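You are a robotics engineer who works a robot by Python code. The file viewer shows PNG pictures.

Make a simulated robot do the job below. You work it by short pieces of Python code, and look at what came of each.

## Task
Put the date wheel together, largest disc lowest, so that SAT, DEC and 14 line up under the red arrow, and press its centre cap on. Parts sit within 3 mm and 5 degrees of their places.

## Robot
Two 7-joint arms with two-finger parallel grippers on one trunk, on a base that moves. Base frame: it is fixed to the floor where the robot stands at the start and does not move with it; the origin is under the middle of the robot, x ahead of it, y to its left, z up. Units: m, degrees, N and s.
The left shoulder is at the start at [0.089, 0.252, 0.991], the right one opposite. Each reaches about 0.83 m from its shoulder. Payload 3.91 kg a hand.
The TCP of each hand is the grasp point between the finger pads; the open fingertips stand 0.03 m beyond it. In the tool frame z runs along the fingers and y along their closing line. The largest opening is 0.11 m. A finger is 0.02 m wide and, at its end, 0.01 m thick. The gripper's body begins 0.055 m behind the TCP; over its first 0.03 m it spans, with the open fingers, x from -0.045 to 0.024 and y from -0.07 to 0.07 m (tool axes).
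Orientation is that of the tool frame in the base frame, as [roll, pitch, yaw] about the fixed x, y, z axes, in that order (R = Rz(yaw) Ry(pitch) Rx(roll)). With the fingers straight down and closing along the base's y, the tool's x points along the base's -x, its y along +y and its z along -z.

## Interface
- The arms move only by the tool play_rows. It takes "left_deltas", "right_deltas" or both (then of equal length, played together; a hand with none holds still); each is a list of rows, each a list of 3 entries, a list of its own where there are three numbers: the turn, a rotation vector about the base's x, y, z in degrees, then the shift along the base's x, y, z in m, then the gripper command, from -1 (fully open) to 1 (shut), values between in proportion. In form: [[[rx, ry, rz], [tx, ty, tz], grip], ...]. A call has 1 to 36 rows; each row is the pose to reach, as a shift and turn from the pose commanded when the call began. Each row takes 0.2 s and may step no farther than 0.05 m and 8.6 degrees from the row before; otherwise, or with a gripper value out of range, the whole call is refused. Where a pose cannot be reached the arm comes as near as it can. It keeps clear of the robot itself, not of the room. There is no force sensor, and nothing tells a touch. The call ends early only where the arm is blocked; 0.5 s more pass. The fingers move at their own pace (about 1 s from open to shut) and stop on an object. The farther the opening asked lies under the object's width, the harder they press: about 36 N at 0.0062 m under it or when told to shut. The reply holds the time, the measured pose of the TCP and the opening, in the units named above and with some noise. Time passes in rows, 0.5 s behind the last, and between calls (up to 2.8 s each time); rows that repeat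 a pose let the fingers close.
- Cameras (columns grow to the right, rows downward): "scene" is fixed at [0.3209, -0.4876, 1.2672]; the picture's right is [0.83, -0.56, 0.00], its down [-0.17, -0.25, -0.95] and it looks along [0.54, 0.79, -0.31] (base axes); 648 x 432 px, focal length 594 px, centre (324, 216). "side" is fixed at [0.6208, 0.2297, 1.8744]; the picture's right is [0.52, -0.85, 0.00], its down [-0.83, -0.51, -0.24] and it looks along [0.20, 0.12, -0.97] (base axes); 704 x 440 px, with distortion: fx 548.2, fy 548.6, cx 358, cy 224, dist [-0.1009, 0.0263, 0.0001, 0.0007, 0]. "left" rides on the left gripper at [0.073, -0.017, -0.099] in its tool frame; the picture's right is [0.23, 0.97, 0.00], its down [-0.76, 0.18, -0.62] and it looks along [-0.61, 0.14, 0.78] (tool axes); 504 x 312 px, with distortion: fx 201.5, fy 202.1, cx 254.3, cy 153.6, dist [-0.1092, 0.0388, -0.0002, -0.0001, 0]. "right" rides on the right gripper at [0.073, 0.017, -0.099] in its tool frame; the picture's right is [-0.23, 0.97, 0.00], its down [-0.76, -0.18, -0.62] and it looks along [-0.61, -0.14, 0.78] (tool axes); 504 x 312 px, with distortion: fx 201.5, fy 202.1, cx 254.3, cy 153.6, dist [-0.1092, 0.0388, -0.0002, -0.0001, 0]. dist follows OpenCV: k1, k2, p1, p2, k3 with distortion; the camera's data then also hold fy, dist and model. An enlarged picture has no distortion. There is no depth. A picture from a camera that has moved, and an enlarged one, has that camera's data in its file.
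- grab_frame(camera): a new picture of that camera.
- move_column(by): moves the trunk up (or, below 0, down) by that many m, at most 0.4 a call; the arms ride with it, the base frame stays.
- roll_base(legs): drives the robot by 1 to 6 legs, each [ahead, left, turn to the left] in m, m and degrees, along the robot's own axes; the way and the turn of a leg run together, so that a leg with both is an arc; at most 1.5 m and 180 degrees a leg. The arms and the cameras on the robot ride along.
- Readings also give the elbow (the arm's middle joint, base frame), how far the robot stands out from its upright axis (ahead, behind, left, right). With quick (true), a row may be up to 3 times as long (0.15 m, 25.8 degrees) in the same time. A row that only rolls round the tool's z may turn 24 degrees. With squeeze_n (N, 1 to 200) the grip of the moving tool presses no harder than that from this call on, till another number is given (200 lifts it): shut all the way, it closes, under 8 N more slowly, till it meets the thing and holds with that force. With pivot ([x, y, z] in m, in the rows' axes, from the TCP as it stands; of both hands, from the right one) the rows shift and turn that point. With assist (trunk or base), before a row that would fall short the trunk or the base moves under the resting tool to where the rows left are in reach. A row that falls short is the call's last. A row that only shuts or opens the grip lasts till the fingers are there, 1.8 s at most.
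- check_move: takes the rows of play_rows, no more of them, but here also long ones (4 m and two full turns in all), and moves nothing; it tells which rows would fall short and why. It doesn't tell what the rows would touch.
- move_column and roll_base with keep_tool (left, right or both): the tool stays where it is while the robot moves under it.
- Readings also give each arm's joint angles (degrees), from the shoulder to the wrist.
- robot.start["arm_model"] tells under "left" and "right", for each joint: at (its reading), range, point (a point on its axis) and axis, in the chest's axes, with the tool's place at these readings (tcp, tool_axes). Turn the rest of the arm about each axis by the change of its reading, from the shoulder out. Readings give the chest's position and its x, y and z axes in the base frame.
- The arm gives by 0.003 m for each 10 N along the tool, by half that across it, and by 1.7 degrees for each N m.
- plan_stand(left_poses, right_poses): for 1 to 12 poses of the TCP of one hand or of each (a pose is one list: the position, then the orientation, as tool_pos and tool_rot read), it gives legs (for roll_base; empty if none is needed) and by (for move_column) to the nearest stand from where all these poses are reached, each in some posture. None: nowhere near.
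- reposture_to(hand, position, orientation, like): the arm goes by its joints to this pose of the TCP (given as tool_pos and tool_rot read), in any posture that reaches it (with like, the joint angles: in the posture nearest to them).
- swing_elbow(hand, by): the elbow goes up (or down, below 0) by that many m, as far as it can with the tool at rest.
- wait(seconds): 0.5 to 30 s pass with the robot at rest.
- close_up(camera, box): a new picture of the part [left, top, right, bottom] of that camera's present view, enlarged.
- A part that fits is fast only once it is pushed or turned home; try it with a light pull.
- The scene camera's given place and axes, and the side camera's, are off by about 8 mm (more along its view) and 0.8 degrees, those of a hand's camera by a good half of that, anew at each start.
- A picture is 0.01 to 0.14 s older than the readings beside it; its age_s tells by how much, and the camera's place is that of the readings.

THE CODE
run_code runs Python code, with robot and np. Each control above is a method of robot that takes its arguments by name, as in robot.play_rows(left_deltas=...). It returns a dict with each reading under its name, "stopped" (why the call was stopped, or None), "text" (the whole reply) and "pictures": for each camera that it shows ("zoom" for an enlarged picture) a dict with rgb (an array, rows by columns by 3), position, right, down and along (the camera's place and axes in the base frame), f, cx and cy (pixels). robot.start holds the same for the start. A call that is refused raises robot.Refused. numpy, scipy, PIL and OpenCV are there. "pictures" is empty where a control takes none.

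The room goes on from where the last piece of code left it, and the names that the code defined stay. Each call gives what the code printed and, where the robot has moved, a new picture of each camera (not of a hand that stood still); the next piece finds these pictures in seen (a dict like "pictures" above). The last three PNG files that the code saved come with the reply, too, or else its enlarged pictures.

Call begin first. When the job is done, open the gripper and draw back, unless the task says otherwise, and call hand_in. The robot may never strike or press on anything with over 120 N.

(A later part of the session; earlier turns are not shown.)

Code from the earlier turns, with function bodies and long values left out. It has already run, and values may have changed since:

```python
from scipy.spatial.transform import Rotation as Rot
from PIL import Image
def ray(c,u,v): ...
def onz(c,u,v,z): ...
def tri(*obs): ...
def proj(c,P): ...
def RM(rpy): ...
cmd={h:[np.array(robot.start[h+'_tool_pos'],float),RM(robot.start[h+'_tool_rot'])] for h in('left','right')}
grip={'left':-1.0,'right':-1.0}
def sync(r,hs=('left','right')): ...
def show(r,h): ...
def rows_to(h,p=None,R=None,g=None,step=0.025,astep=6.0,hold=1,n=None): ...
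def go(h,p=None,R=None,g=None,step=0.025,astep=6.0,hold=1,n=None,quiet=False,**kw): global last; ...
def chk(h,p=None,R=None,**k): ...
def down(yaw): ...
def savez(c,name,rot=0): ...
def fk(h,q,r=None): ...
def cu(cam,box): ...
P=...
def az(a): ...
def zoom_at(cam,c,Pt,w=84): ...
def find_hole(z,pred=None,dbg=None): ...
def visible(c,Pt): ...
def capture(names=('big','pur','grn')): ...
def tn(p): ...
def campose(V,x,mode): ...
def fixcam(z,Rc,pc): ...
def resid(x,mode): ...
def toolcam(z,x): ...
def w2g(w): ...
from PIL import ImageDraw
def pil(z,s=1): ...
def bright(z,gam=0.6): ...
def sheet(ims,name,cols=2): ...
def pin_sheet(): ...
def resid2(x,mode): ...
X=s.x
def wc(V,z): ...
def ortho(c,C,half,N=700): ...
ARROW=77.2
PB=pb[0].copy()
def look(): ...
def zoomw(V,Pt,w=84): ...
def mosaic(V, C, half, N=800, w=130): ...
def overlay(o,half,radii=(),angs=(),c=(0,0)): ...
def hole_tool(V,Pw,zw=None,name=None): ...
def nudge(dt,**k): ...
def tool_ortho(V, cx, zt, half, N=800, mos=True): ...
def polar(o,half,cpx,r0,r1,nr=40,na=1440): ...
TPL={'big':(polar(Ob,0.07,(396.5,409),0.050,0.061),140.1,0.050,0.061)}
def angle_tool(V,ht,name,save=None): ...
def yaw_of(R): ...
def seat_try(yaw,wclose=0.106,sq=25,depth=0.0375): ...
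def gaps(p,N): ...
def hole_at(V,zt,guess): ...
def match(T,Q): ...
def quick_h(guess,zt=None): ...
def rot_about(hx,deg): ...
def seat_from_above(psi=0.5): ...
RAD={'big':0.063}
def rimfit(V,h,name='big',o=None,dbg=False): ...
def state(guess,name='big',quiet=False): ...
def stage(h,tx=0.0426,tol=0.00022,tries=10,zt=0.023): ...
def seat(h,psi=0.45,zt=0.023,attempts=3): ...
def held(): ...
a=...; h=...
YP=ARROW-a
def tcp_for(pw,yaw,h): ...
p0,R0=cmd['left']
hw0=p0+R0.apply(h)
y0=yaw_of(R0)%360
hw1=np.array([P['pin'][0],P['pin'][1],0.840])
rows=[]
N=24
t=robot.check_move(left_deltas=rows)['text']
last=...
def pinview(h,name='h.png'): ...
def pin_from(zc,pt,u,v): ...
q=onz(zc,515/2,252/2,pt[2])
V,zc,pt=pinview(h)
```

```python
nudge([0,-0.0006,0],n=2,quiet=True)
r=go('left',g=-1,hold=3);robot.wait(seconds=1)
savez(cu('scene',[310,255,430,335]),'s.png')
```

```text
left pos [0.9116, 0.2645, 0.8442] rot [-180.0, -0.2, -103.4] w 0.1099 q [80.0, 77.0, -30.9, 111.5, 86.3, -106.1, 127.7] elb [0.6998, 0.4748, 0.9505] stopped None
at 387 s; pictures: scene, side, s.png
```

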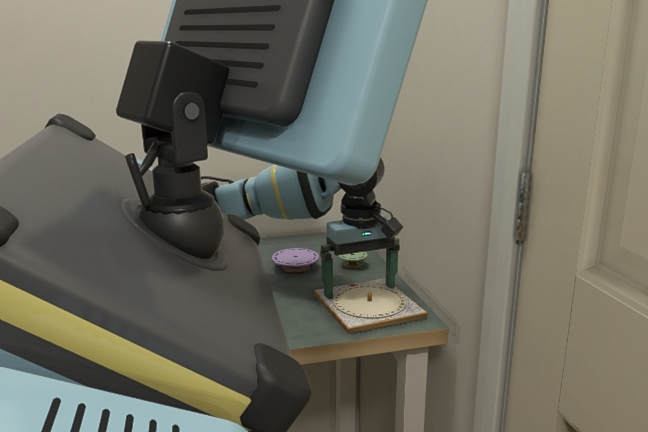

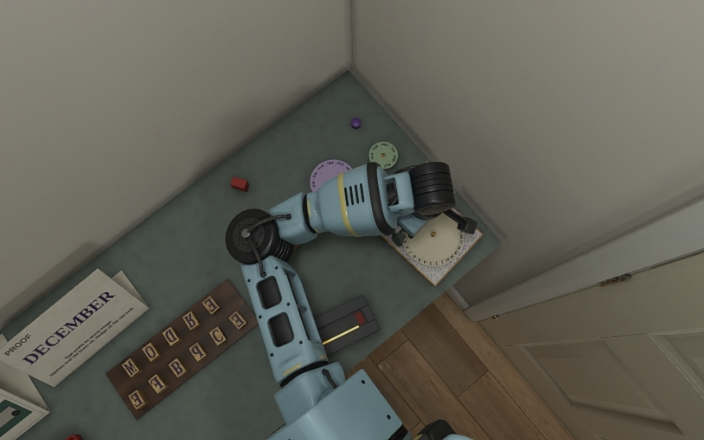

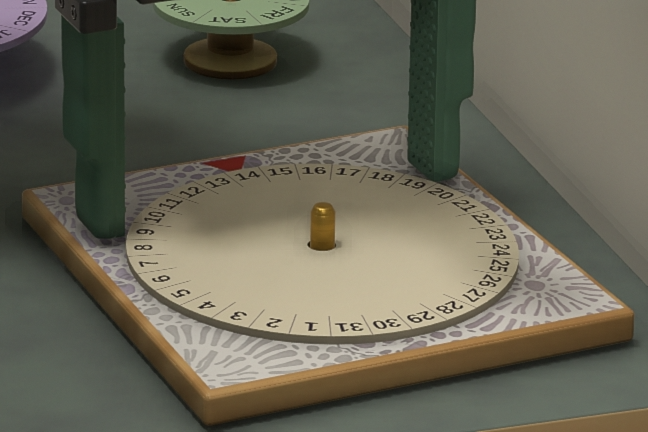

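```python
nudge([-0.005,0,-0.002],n=3,quiet=True);nudge([0,0,-0.03],n=3,quiet=True)
r=go('left',[0.89,0.23,0.945],down(190),astep=8)
V=look();C=np.array([PB[0],PB[1],0.816]);O1=mosaic(V,C,0.085)
overlay(O1,0.085,[0.063],[ARROW]).save('o.png')
```

```text
left pos [0.8896, 0.2304, 0.9462] rot [179.9, -0.1, -170.1] w 0.1099 q [120.3, 74.3, -57.9, 111.9, 99.0, -115.3, 71.1] elb [0.7332, 0.4576, 1.0019] stopped None
at 392 s; pictures: scene, left, side, o.png
```

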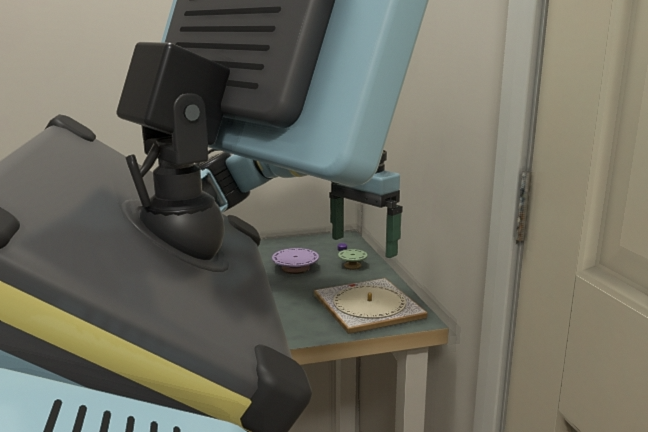

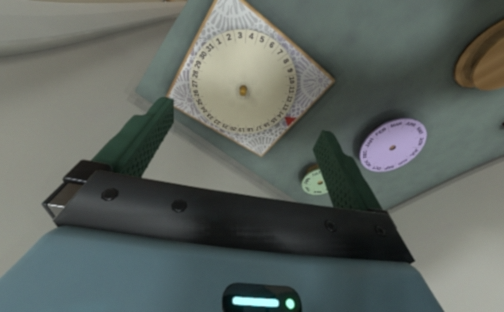

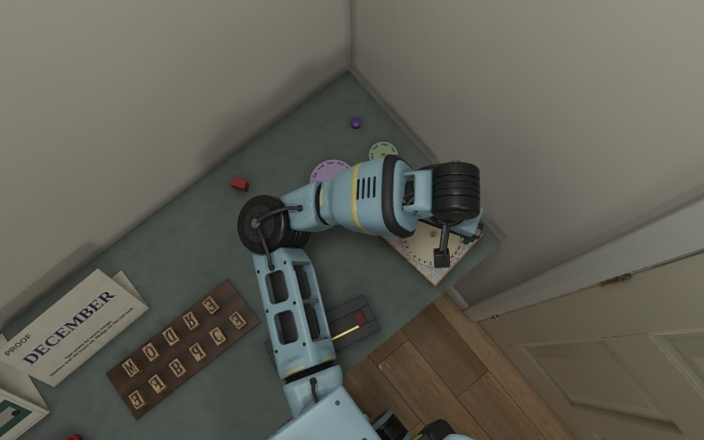

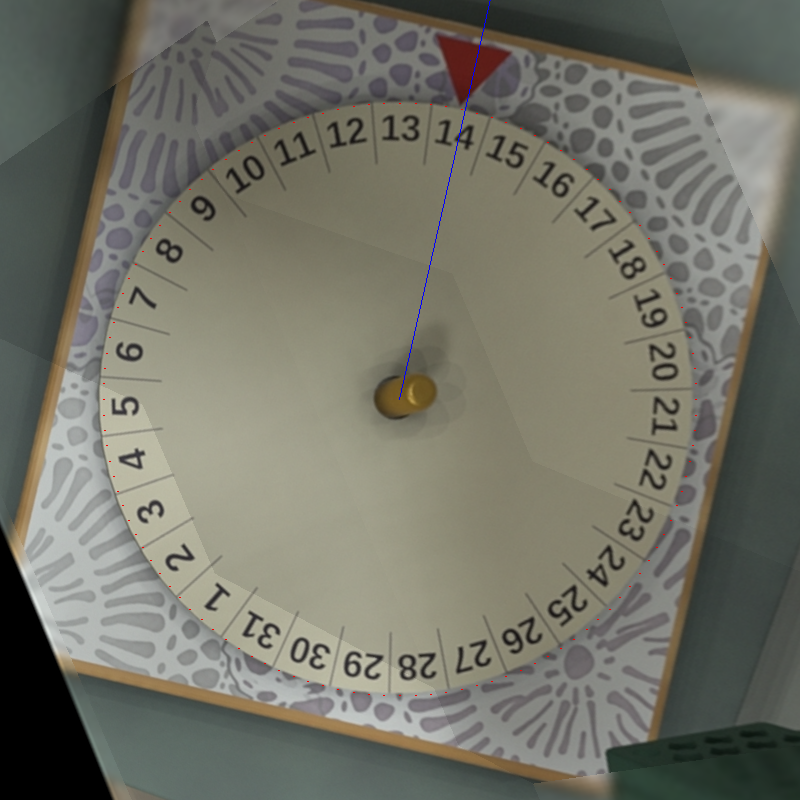

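```python
r=go('left',P['pur']-0.02*az(115)+[0,0,0.085],down(115),astep=8)
V=look();ht,pw,z=hole_tool(V,P['pur']);print(ht,pw)
Op=mosaic(V,pw,0.054)
overlay(Op,0.054,[0.047,0.0045],[-50]).save('o.png')
```

```text
left pos [0.8998, 0.4344, 0.9113] rot [179.9, 0.1, 114.9] w 0.1099 q [110.0, 98.1, -58.3, 98.2, 94.7, -105.3, -41.7] elb [0.6153, 0.5247, 1.0148] stopped None
[ 0.0196 -0.0003  0.0857] [0.8913 0.4516 0.8258]
at 395 s; pictures: scene, left, side, o.png
```

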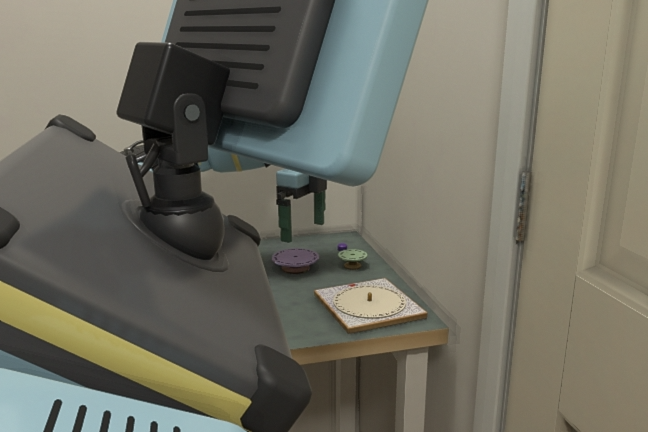

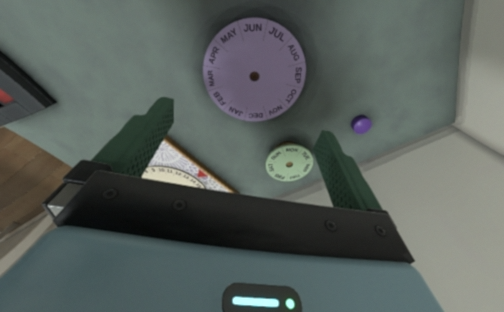

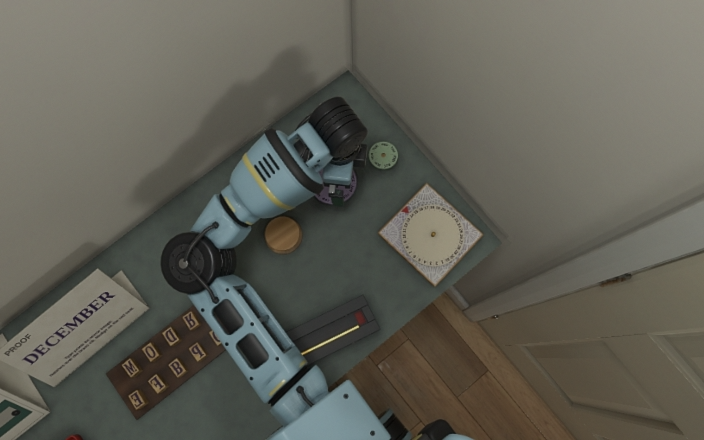

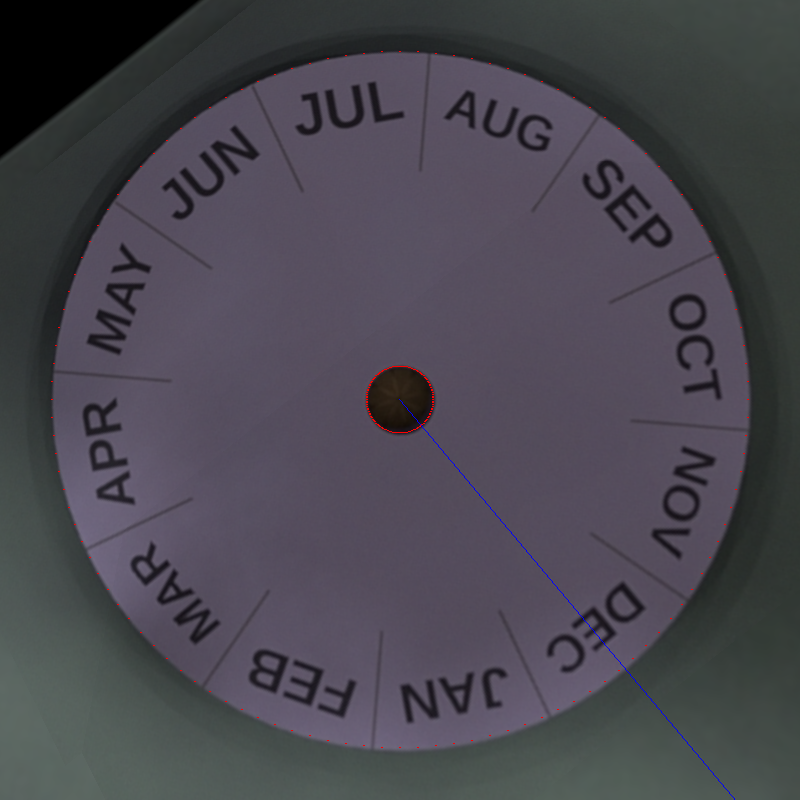

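```python
RAD['pur']=0.047;P['pur']=pw.copy()
TPL['pur']=(polar(Op,0.054,(400.5,400),0.032,0.045),-49.8,0.032,0.045)
r=go('left',P['pur']+[0,0,0.045],down(115.2),step=0.015,quiet=True)
V,h,a=state(np.array([0,0,0.045]),'pur')
nudge([h[0],h[1],h[2]-0.0215],step=0.006,quiet=True)
V,h,a=state(np.array([0,0,0.0215]),'pur');print(V['r']['left_elbow'])
```

```text
w 0.1099 hole [ 0.35 -0.66 44.84] tilt [-0.6 -0. ] e 0.06 n 176 ang -164.92 sc 0.91 tcp [0.8927 0.4523 0.8699] yaw 115.2
w 0.1099 hole [ 0.22  0.41 22.23] tilt [-0.7 -0. ] e 0.05 n 163 ang -164.91 sc 0.89 tcp [0.8905 0.4526 0.847 ] yaw 115.2
[0.5932, 0.5315, 1.0221]
at 398 s; pictures: scene, left, side, o.png
```

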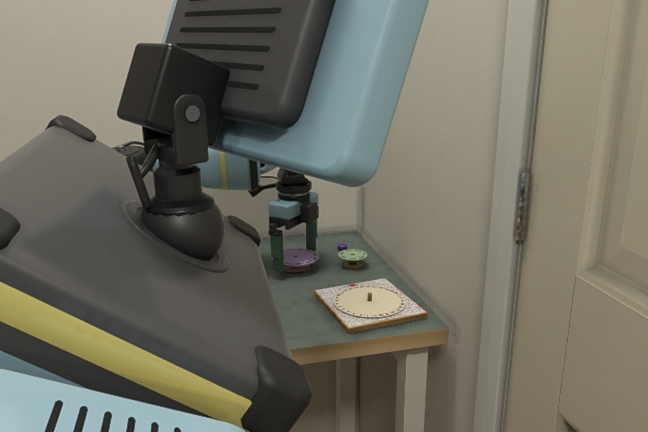

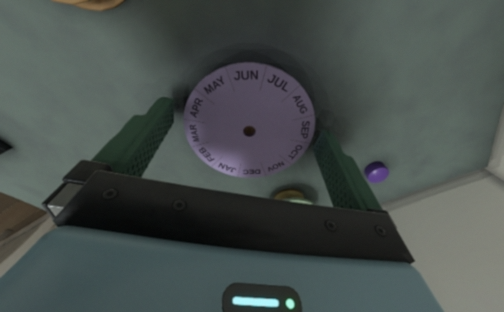

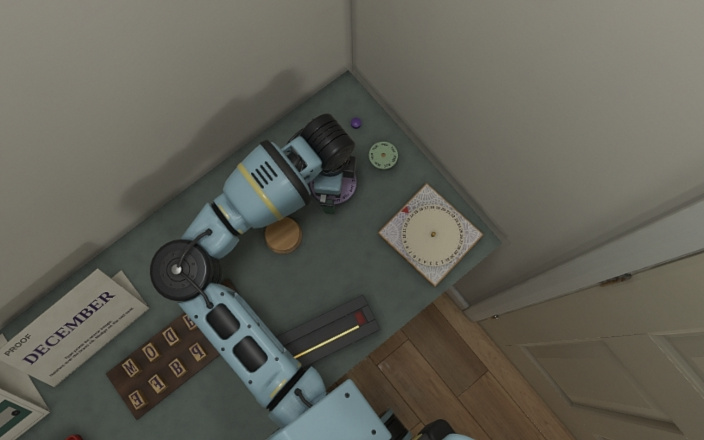

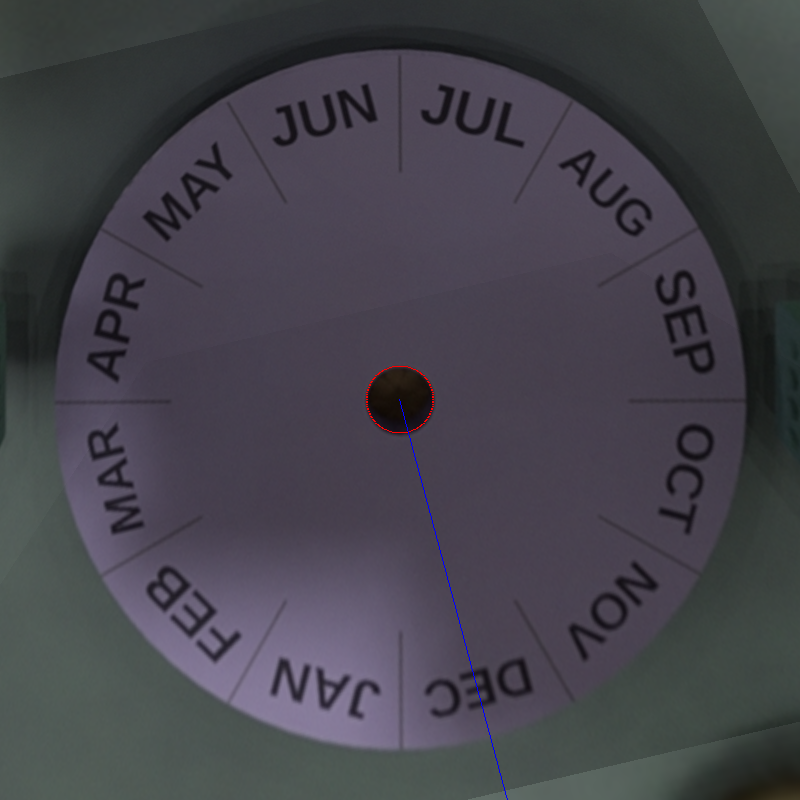

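```python
r=go('left',g=w2g(0.084),hold=6,squeeze_n=7,quiet=True);V,h,a=state(h,'pur')
r=go('left',hold=3,squeeze_n=18,quiet=True);V,h,a=state(h,'pur');h0=h.copy()
nudge([0,0,-0.005],n=4,quiet=True);V,h,a=state(h,'pur')
if np.linalg.norm(h-h0)<0.001:
    nudge([0,0,-0.015],n=4,quiet=True);V,h,a=state(h,'pur')
savez(cu('scene',[255,225,375,305]),'s.png')
```

```text
w 0.0907 hole [ 0.27  0.02 22.14] tilt [-0.7 -0.3] e 0.07 n 166 ang -164.85 sc 0.90 tcp [0.8906 0.4526 0.8469] yaw 115.2
w 0.0899 hole [ 0.26  0.02 22.12] tilt [-0.6 -0.2] e 0.08 n 168 ang -164.85 sc 0.91 tcp [0.8906 0.4526 0.8469] yaw 115.2
w 0.0899 hole [ 0.48  0.03 22.24] tilt [-1.2 -0.3] e 0.12 n 165 ang -164.91 sc 0.59 tcp [0.8911 0.4526 0.8539] yaw 115.2
w 0.0899 hole [ 0.2   0.03 23.56] tilt [-2.3 -1. ] e 0.07 n 159 ang -165.74 sc 0.18 tcp [0.892  0.4519 0.8672] yaw 115.1
at 406 s; pictures: scene, left, side, o.png, s.png
```

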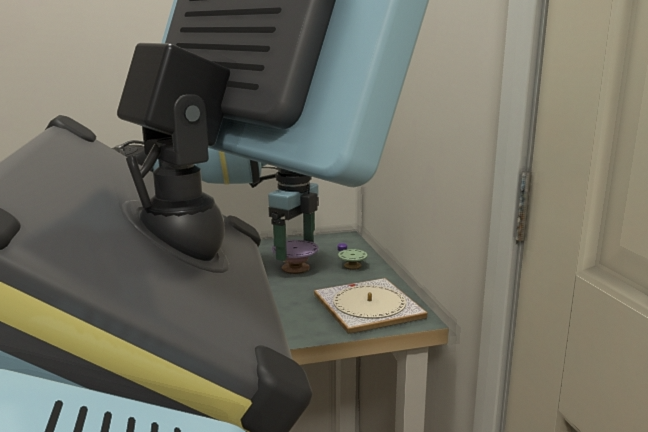

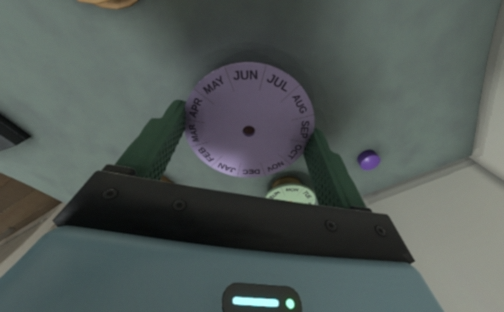

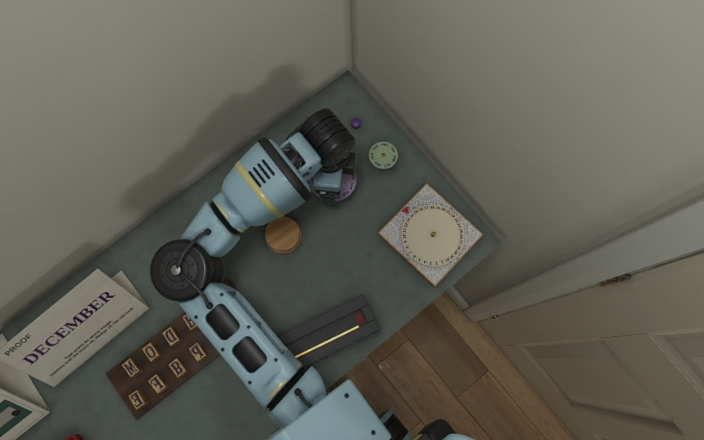

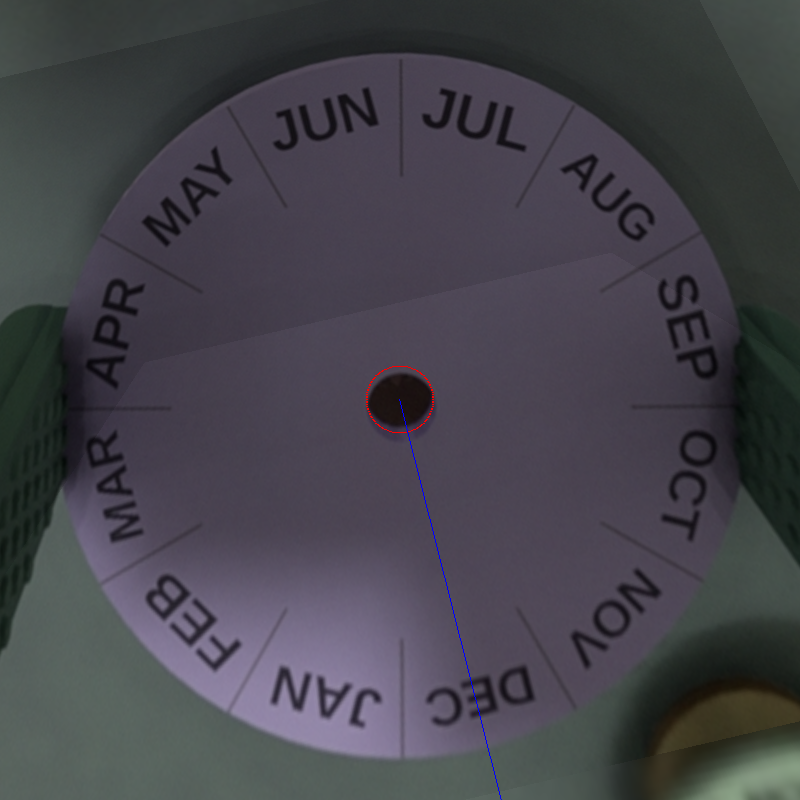

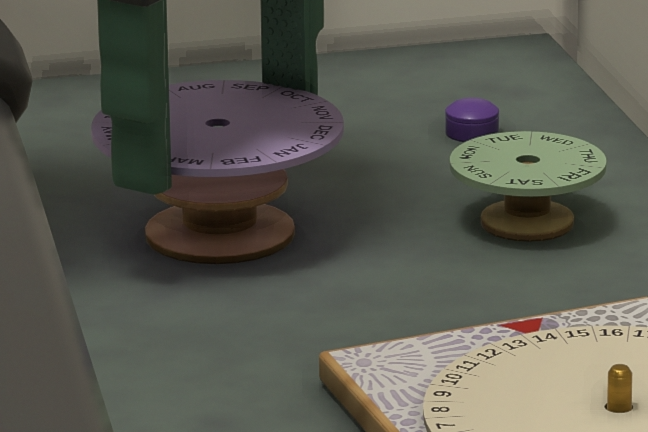

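```python
h=h0.copy();a=-164.85
def carry(h,hw1,yaw1,dyaw,N=26,bow=(0,0,0.003)):
    global last
    p0,R0=cmd['left'];hw0=p0+R0.apply(h);y0=yaw_of(R0);rows=[]
    tot=(yaw1-y0-dyaw+180)%360-180+dyaw
    for i in range(1,N+1):
        s=0.5-0.5*np.cos(np.pi*i/N)
        pw=hw0+(np.array(hw1)-hw0)*s+np.sin(np.pi*s)*np.array(bow);yw=y0+tot*s
        rows.append([[0,0,float(yw-y0)],(tcp_for(pw,yw,h)-p0).tolist(),grip['left']])
    rows.append(rows[-1])
    t=robot.check_move(left_deltas=rows)['text'];print(t,tot)
    if 'every' not in t: return None
    r=robot.play_rows(left_deltas=rows);last=r
    if r['stopped']: print(r['text']);sync(r,('left',))
    else: cmd['left']=[p0+np.array(rows[-1][1]),Rot.from_rotvec(rows[-1][0],degrees=True)*R0]
    show(r,'left');return r
r=carry(h,[P['pin'][0],P['pin'][1],0.840],77.4-a,127,N=28)
if r:
    V,zc,pt=pinview(h);savez(cu('scene',[310,250,430,330]),'s.png')
```

```text
every row is in reach 127.05000000000001
left pos [0.9026, 0.227, 0.8617] rot [180.0, 0.1, -117.7] w 0.0899 q [110.7, 76.7, -62.8, 113.8, 91.8, -102.8, 120.9] elb [0.7194, 0.4672, 0.9832] stopped None
w 0.0899 tcp [0.9026 0.2267 0.8617] yaw -117.7 pin in tool [ 0.6963 -0.3817 33.0047] hole [ 0.2613  0.0153 22.1219] elbow [0.7194, 0.4672, 0.9832]
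at 413 s; pictures: scene, left, side, h.png, s.png
```

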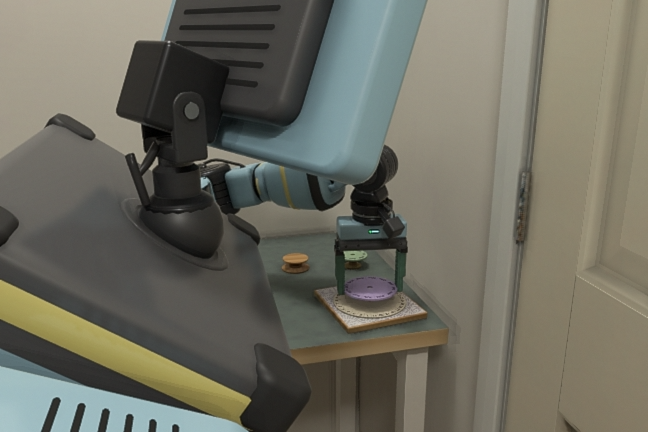

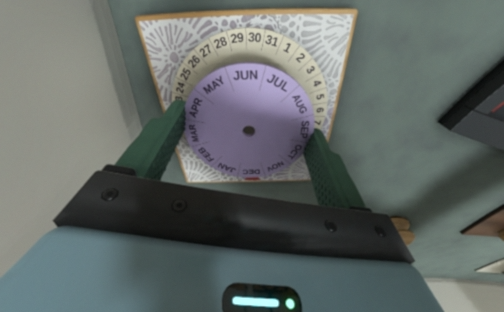

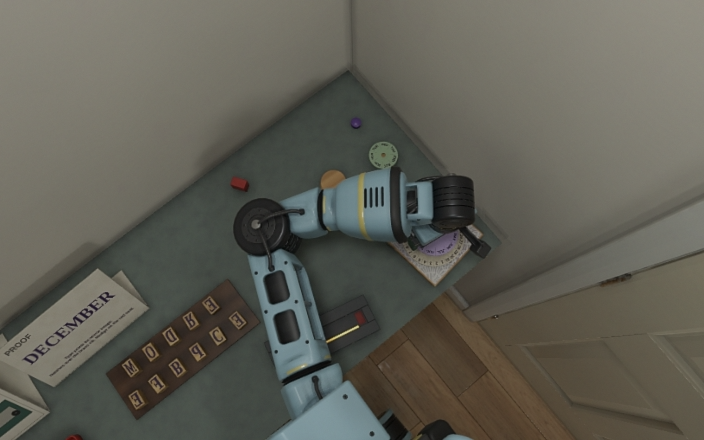

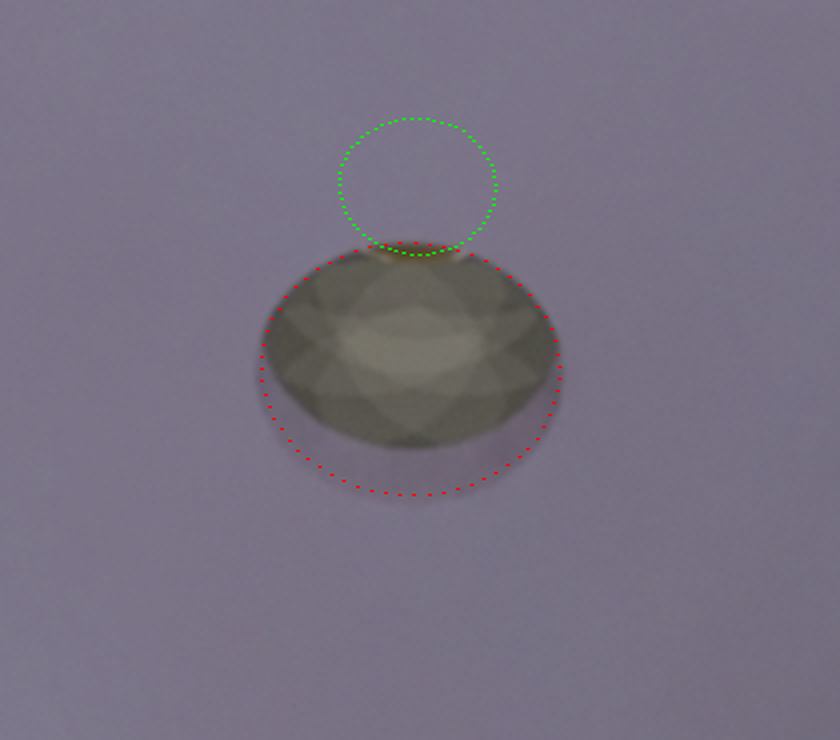

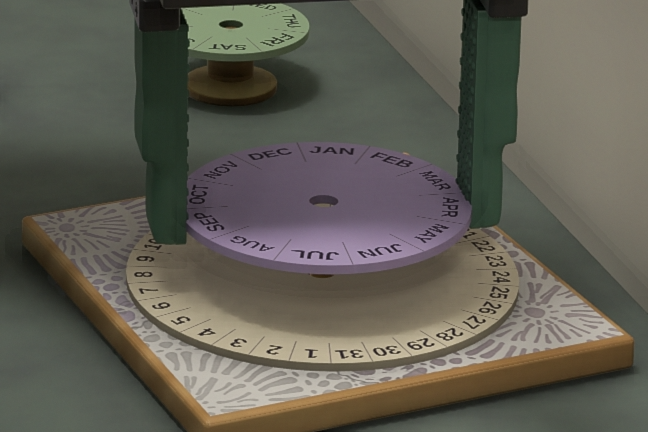

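```python
nudge([0.0003,-0.0002,0.0062],n=4,quiet=True)
V,zc,pt=pinview(h)
```

```text
w 0.0899 tcp [0.903  0.2246 0.8573] yaw -117.7 pin in tool [-0.9847  0.9563 28.61  ] hole [ 0.2613  0.0153 22.1219] elbow [0.7211, 0.4662, 0.9822]
at 414 s; pictures: scene, left, side, h.png
```

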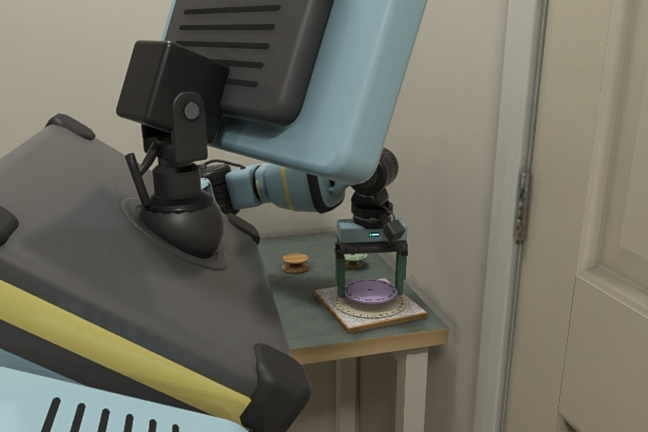

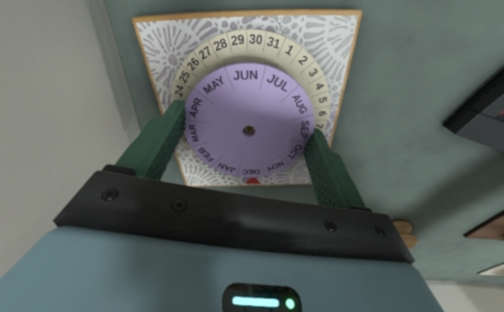

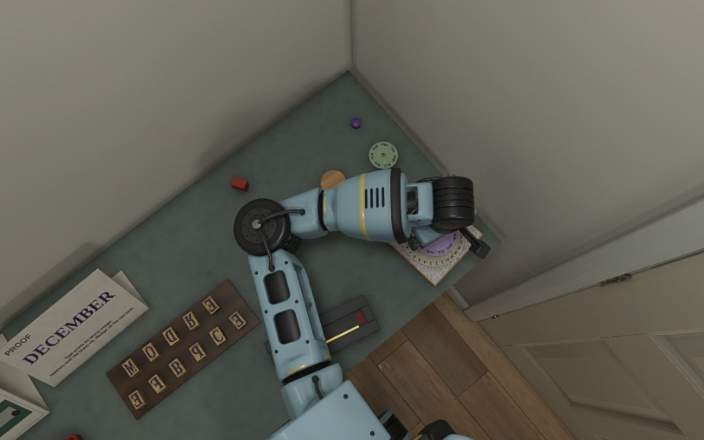

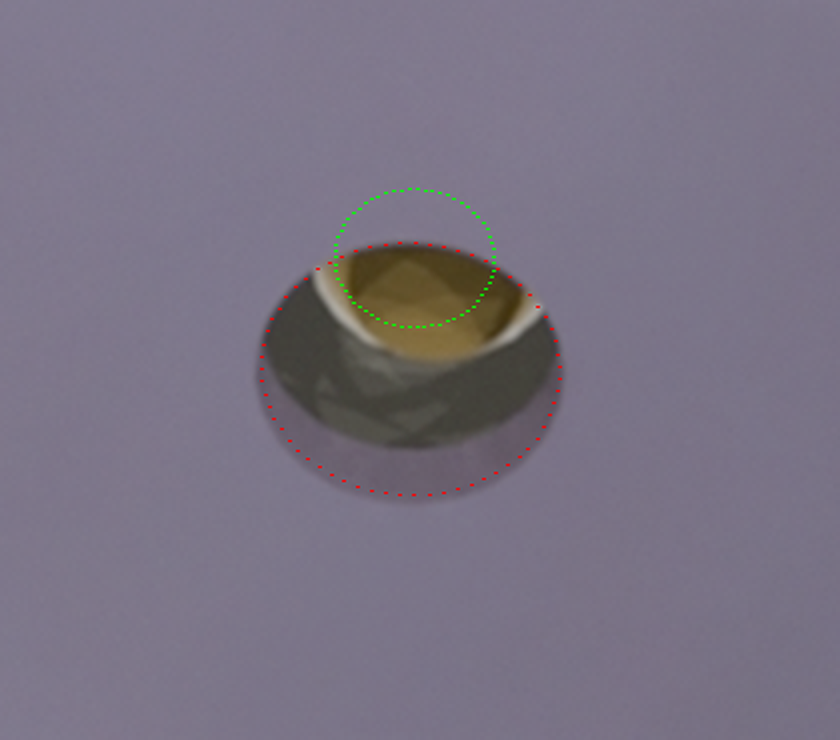

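```python
nudge([-0.0009,0.0006,0.002],n=3,quiet=True)
V,zc,pt=pinview(h)
```

```text
w 0.0899 tcp [0.903  0.2262 0.8539] yaw -117.7 pin in tool [ 0.426   0.2185 25.2062] hole [ 0.2613  0.0153 22.1219] elbow [0.7227, 0.4667, 0.9806]
at 416 s; pictures: scene, side, h.png
```

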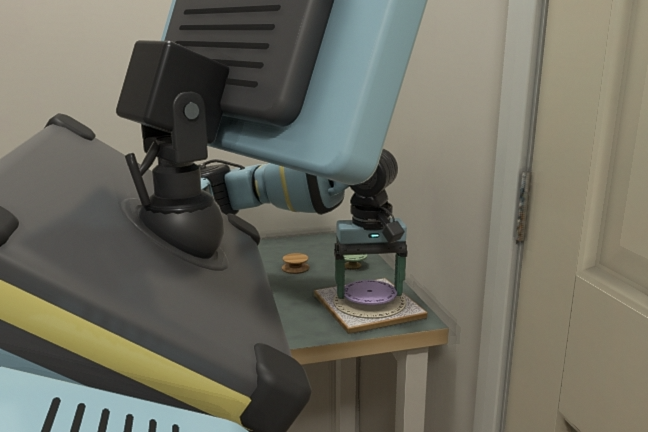

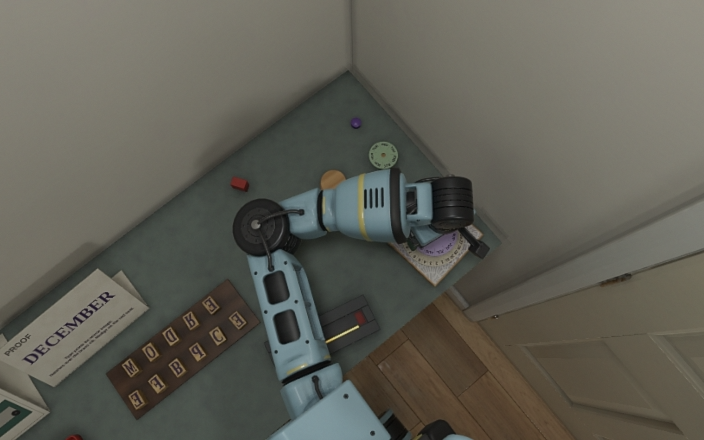

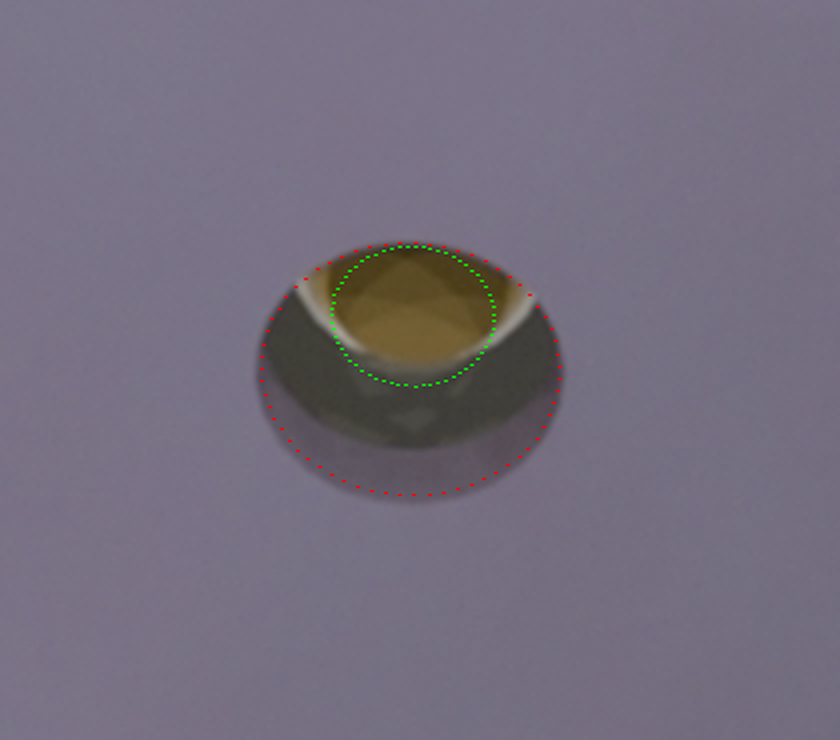

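```python
nudge([0.0002,0.0,0.0058],n=5,quiet=True)
V,zc,pt=pinview(h);savez(cu('scene',[315,262,423,334]),'s.png')
```

```text
w 0.0899 tcp [0.9028 0.2257 0.8476] yaw -117.8 pin in tool [-0.1201  0.2851 18.9073] hole [ 0.2613  0.0153 22.1219] elbow [0.7192, 0.4659, 0.978]
at 417 s; pictures: scene, left, side, h.png, s.png
```

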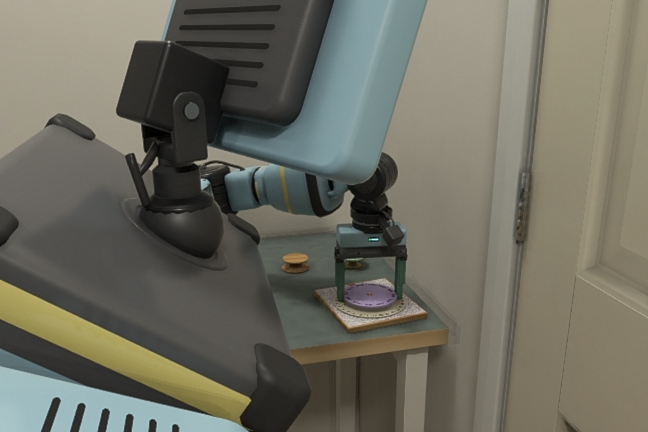

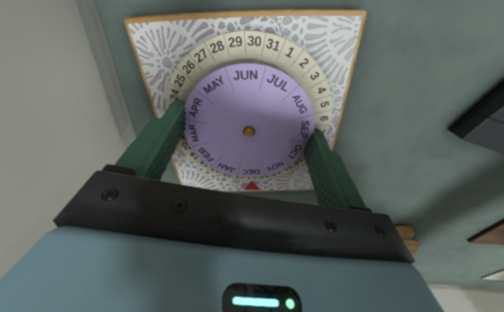

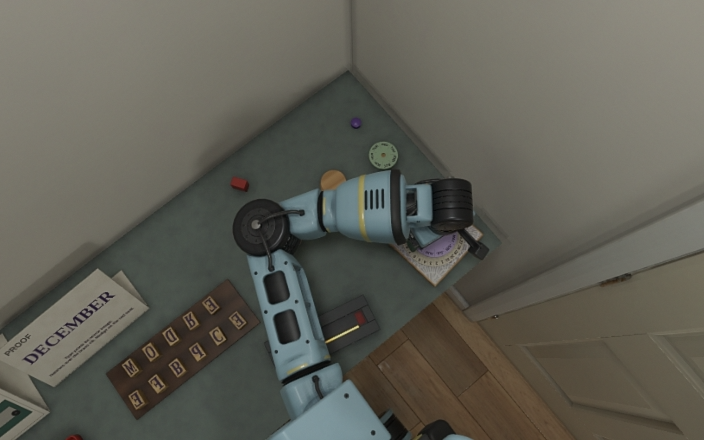

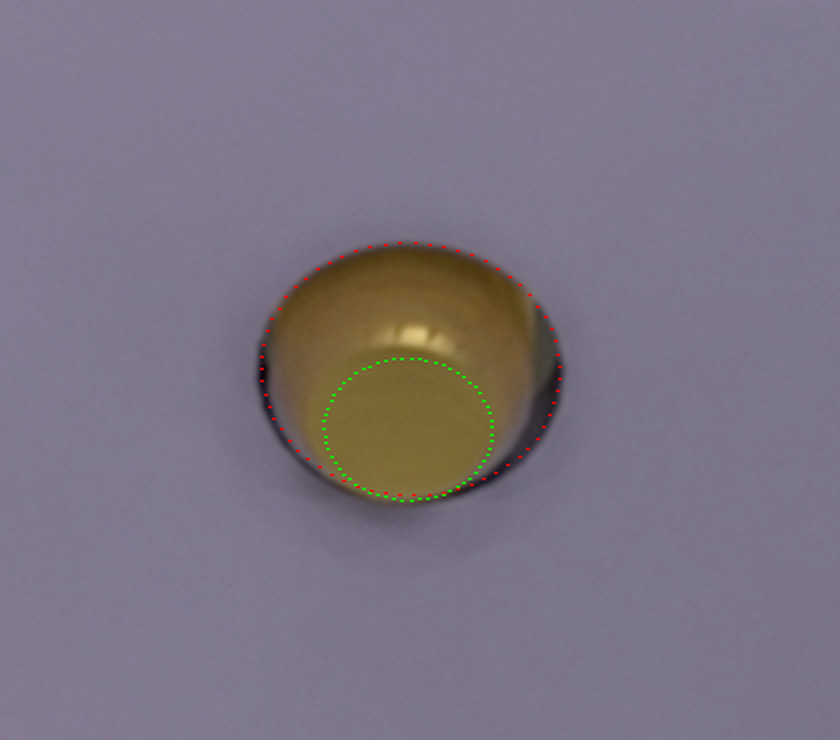

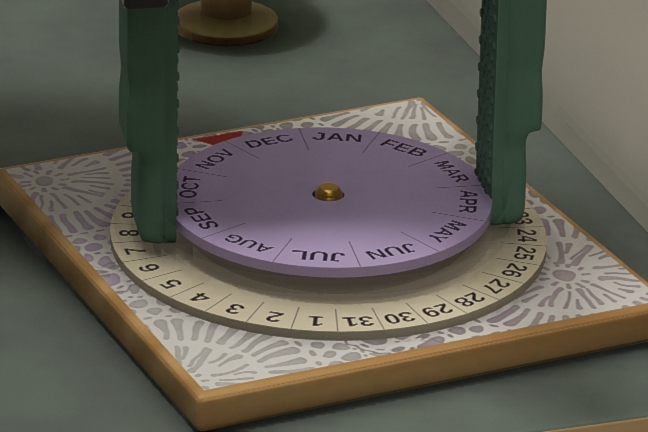

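```python
r=go('left',g=w2g(0.100),hold=3,quiet=True);robot.wait(seconds=0.5)
savez(cu('scene',[315,262,423,334]),'s.png')
nudge([0,0,-0.03],n=4,quiet=True)
r=go('left',[0.89,0.23,0.945],down(200),g=-1,astep=8)
V=look();C=np.array([PB[0],PB[1],0.819]);O2=mosaic(V,C,0.085)
overlay(O2,0.085,[0.047],[ARROW]).save('o.png')
```

```text
left pos [0.889, 0.2287, 0.9438] rot [179.9, 0.0, -160.0] w 0.11 q [119.8, 74.3, -57.5, 112.2, 98.9, -115.2, 81.6] elb [0.7324, 0.4557, 0.9991] stopped None
at 422 s; pictures: scene, left, side, s.png, o.png
```

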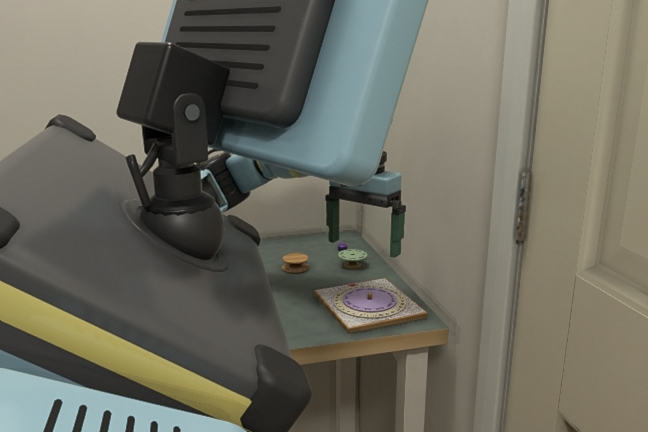

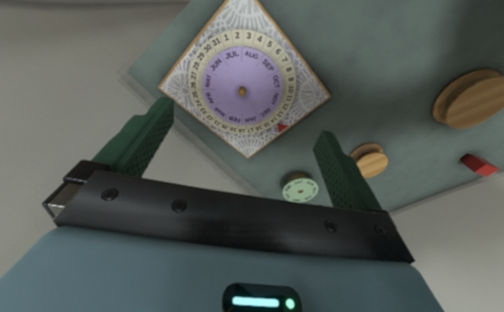

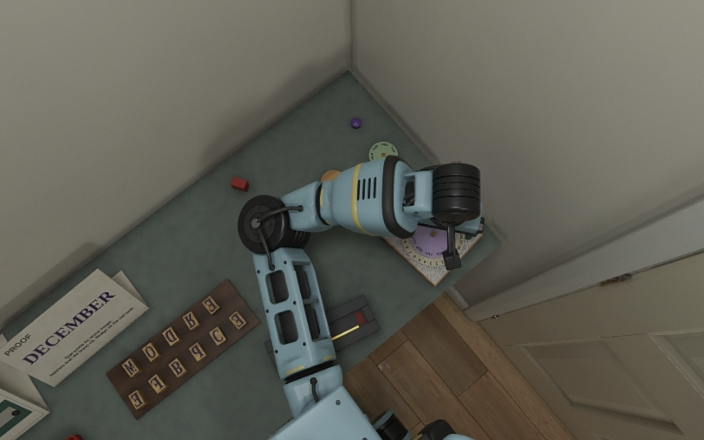

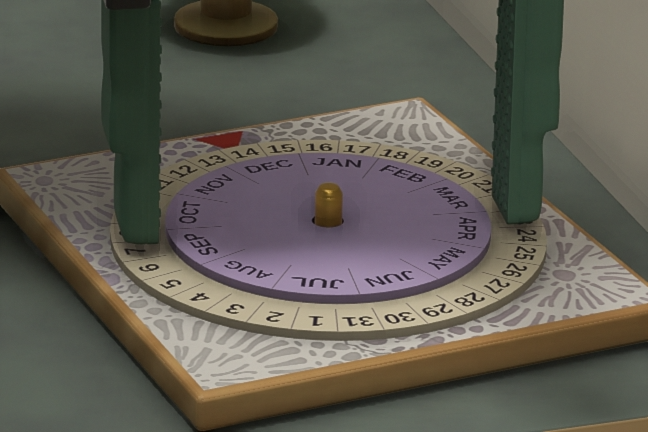

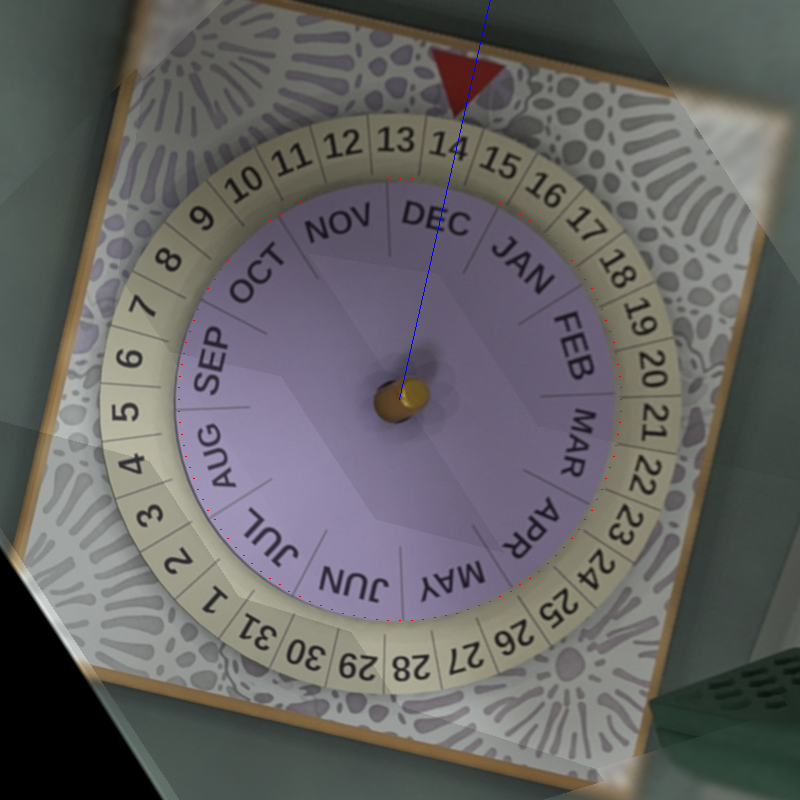

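```python
print(chk('left',P['grn']+0.008*az(160)+[0,0,0.065],down(187.3)))
r=go('left',P['grn']+0.012*az(160)+[0,0,0.065],down(187.3),g=w2g(0.08),astep=8,step=0.02)
V=look();ht,pw,z=hole_tool(V,P['grn']);print(ht,pw)
Og=mosaic(V,pw,0.036,w=110)
overlay(Og,0.036,[0.0295,0.0046],[232.3]).save('o.png')
savez(cu('side',[330,70,490,200]),'s.png')
```

```text
every row is in reach
left pos [0.9819, 0.3983, 0.8933] rot [-179.9, -0.4, -172.8] w 0.0796 q [115.8, 81.7, -63.0, 82.8, 86.6, -106.9, 29.7] elb [0.698, 0.4828, 0.9995] stopped None
[-0.0105 -0.0049  0.0673] [0.9925 0.3946 0.8259]
at 425 s; pictures: scene, left, side, o.png, s.png
```

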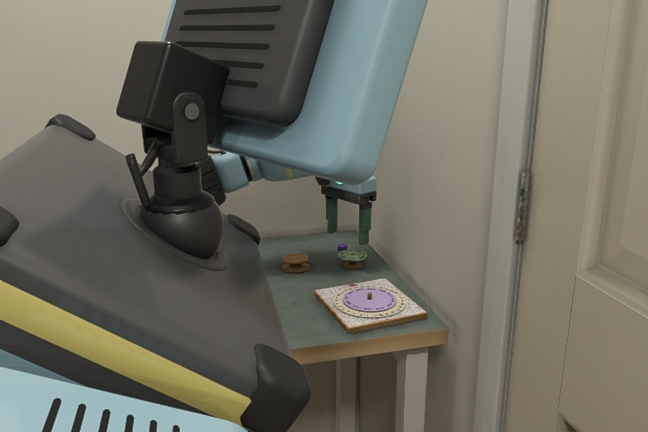

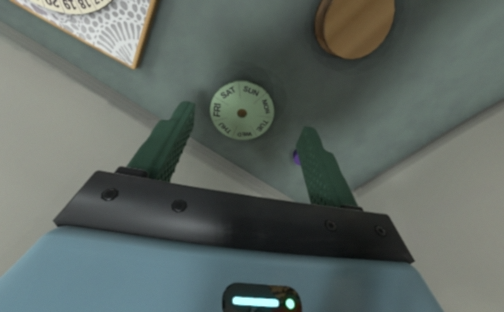

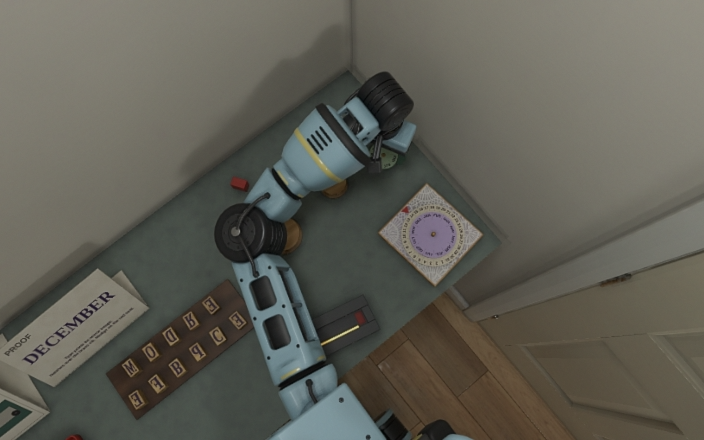

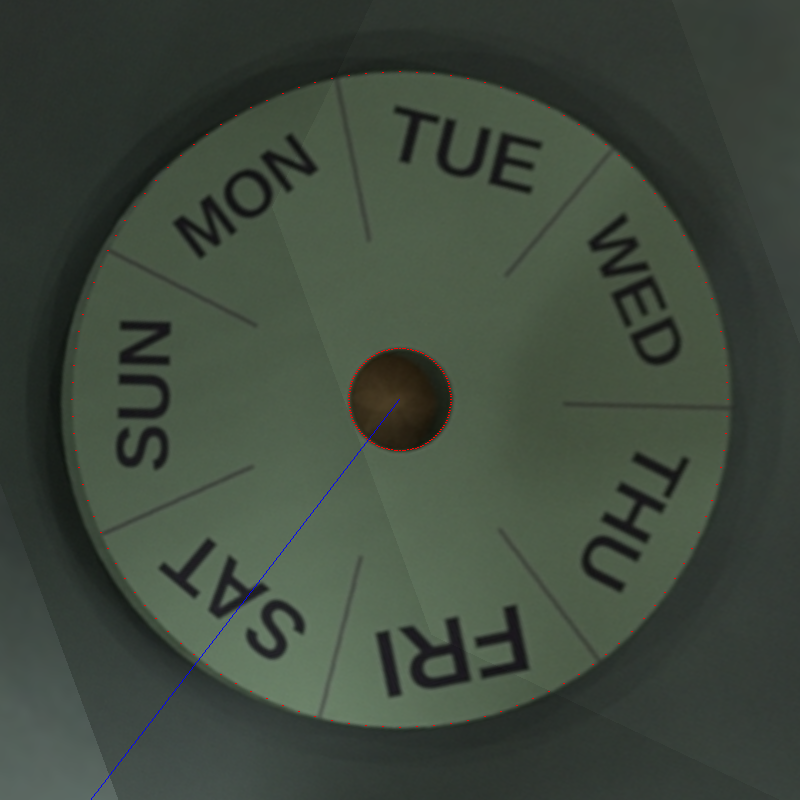

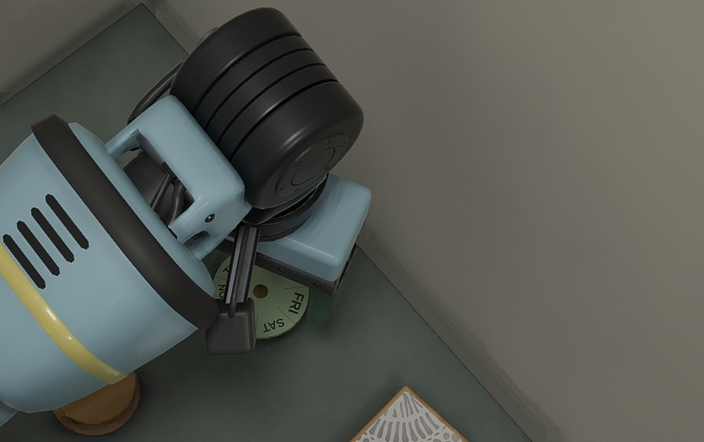

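```python
zs=cu('side',[330,70,490,200])
for u,v,zz in[(362,112,1.083),(290,17,1.083),(371,190,0.98),(355,245,0.95)]:
    p=onz(zs,u,v,zz);print(p,tn(p))
print('table edge',[tn(onz(zs,u,v,0.799)) for u,v in[(145,3),(365,252),(530,440)]])
print('green',tn(onz(zs,261,292,0.829)),'tcp',tn(V['tp']))
# wall foot seen by hand camera
for u,v in[(60,60),(130,100),(220,165)]: print(tn(onz(V['cw'],u,v,0.796)))
savez(cu('left',[0,10,260,190]),'s.png')
```

```text
[0.9997 0.3586 1.083 ] [0.8168 0.6789]
[1.0245 0.4125 1.083 ] [0.8216 0.738 ]
[1.013 0.349 0.98 ] [0.8325 0.6744]
[0.994  0.3445 0.95  ] [0.8163 0.6636]
table edge [array([0.8682, 0.9155]), array([0.869 , 0.6946]), array([0.8691, 0.5381])]
green [0.7931 0.7066] tcp [0.7864 0.71  ]
[0.8787 0.5465]
[0.8753 0.6157]
[0.8887 0.7433]
at 425 s; pictures: s.png
```

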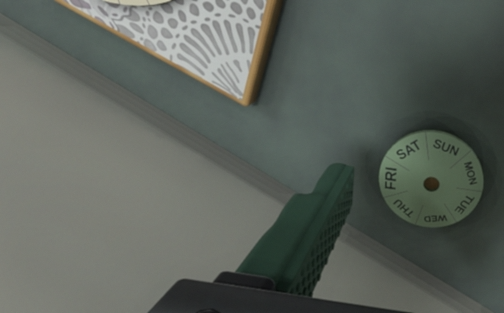

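```python
RAD['grn']=0.0295;P['grn']=pw.copy()
TPL['grn']=(polar(Og,0.036,(401.5,399.5),0.0155,0.028),229.9,0.0155,0.028)
r=go('left',P['grn']+[0,0,0.042],down(184.9),step=0.012,quiet=True)
V,h,a=state(np.array([0,0,0.042]),'grn');ht,pw,z=hole_tool(V,P['grn']);print(ht)
nudge([ht[0],ht[1],ht[2]-0.023],step=0.006,quiet=True)
V,h,a=state(np.array([0,0,0.023]),'grn');ht,pw,z=hole_tool(V,P['grn']);print(ht,V['r']['left_elbow'])
savez(cu('scene',[300,220,408,292]),'s.png')
```

```text
w 0.0796 hole [-0.08  0.03 43.12] tilt [-1.1  0.6] e 0.05 n 180 ang 44.81 sc 0.87 tcp [0.9929 0.3944 0.8686] yaw -174.7
[0.0002 0.     0.0427]
w 0.0796 hole [ 0.21 -0.37 22.52] tilt [-6.8  1.5] e 0.17 n 179 ang 45.30 sc 0.82 tcp [0.9929 0.393  0.8484] yaw -175.2
[ 0.0002 -0.0004  0.0225] [0.7035, 0.4815, 0.9854]
at 428 s; pictures: scene, left, side, o.png, s.png
```

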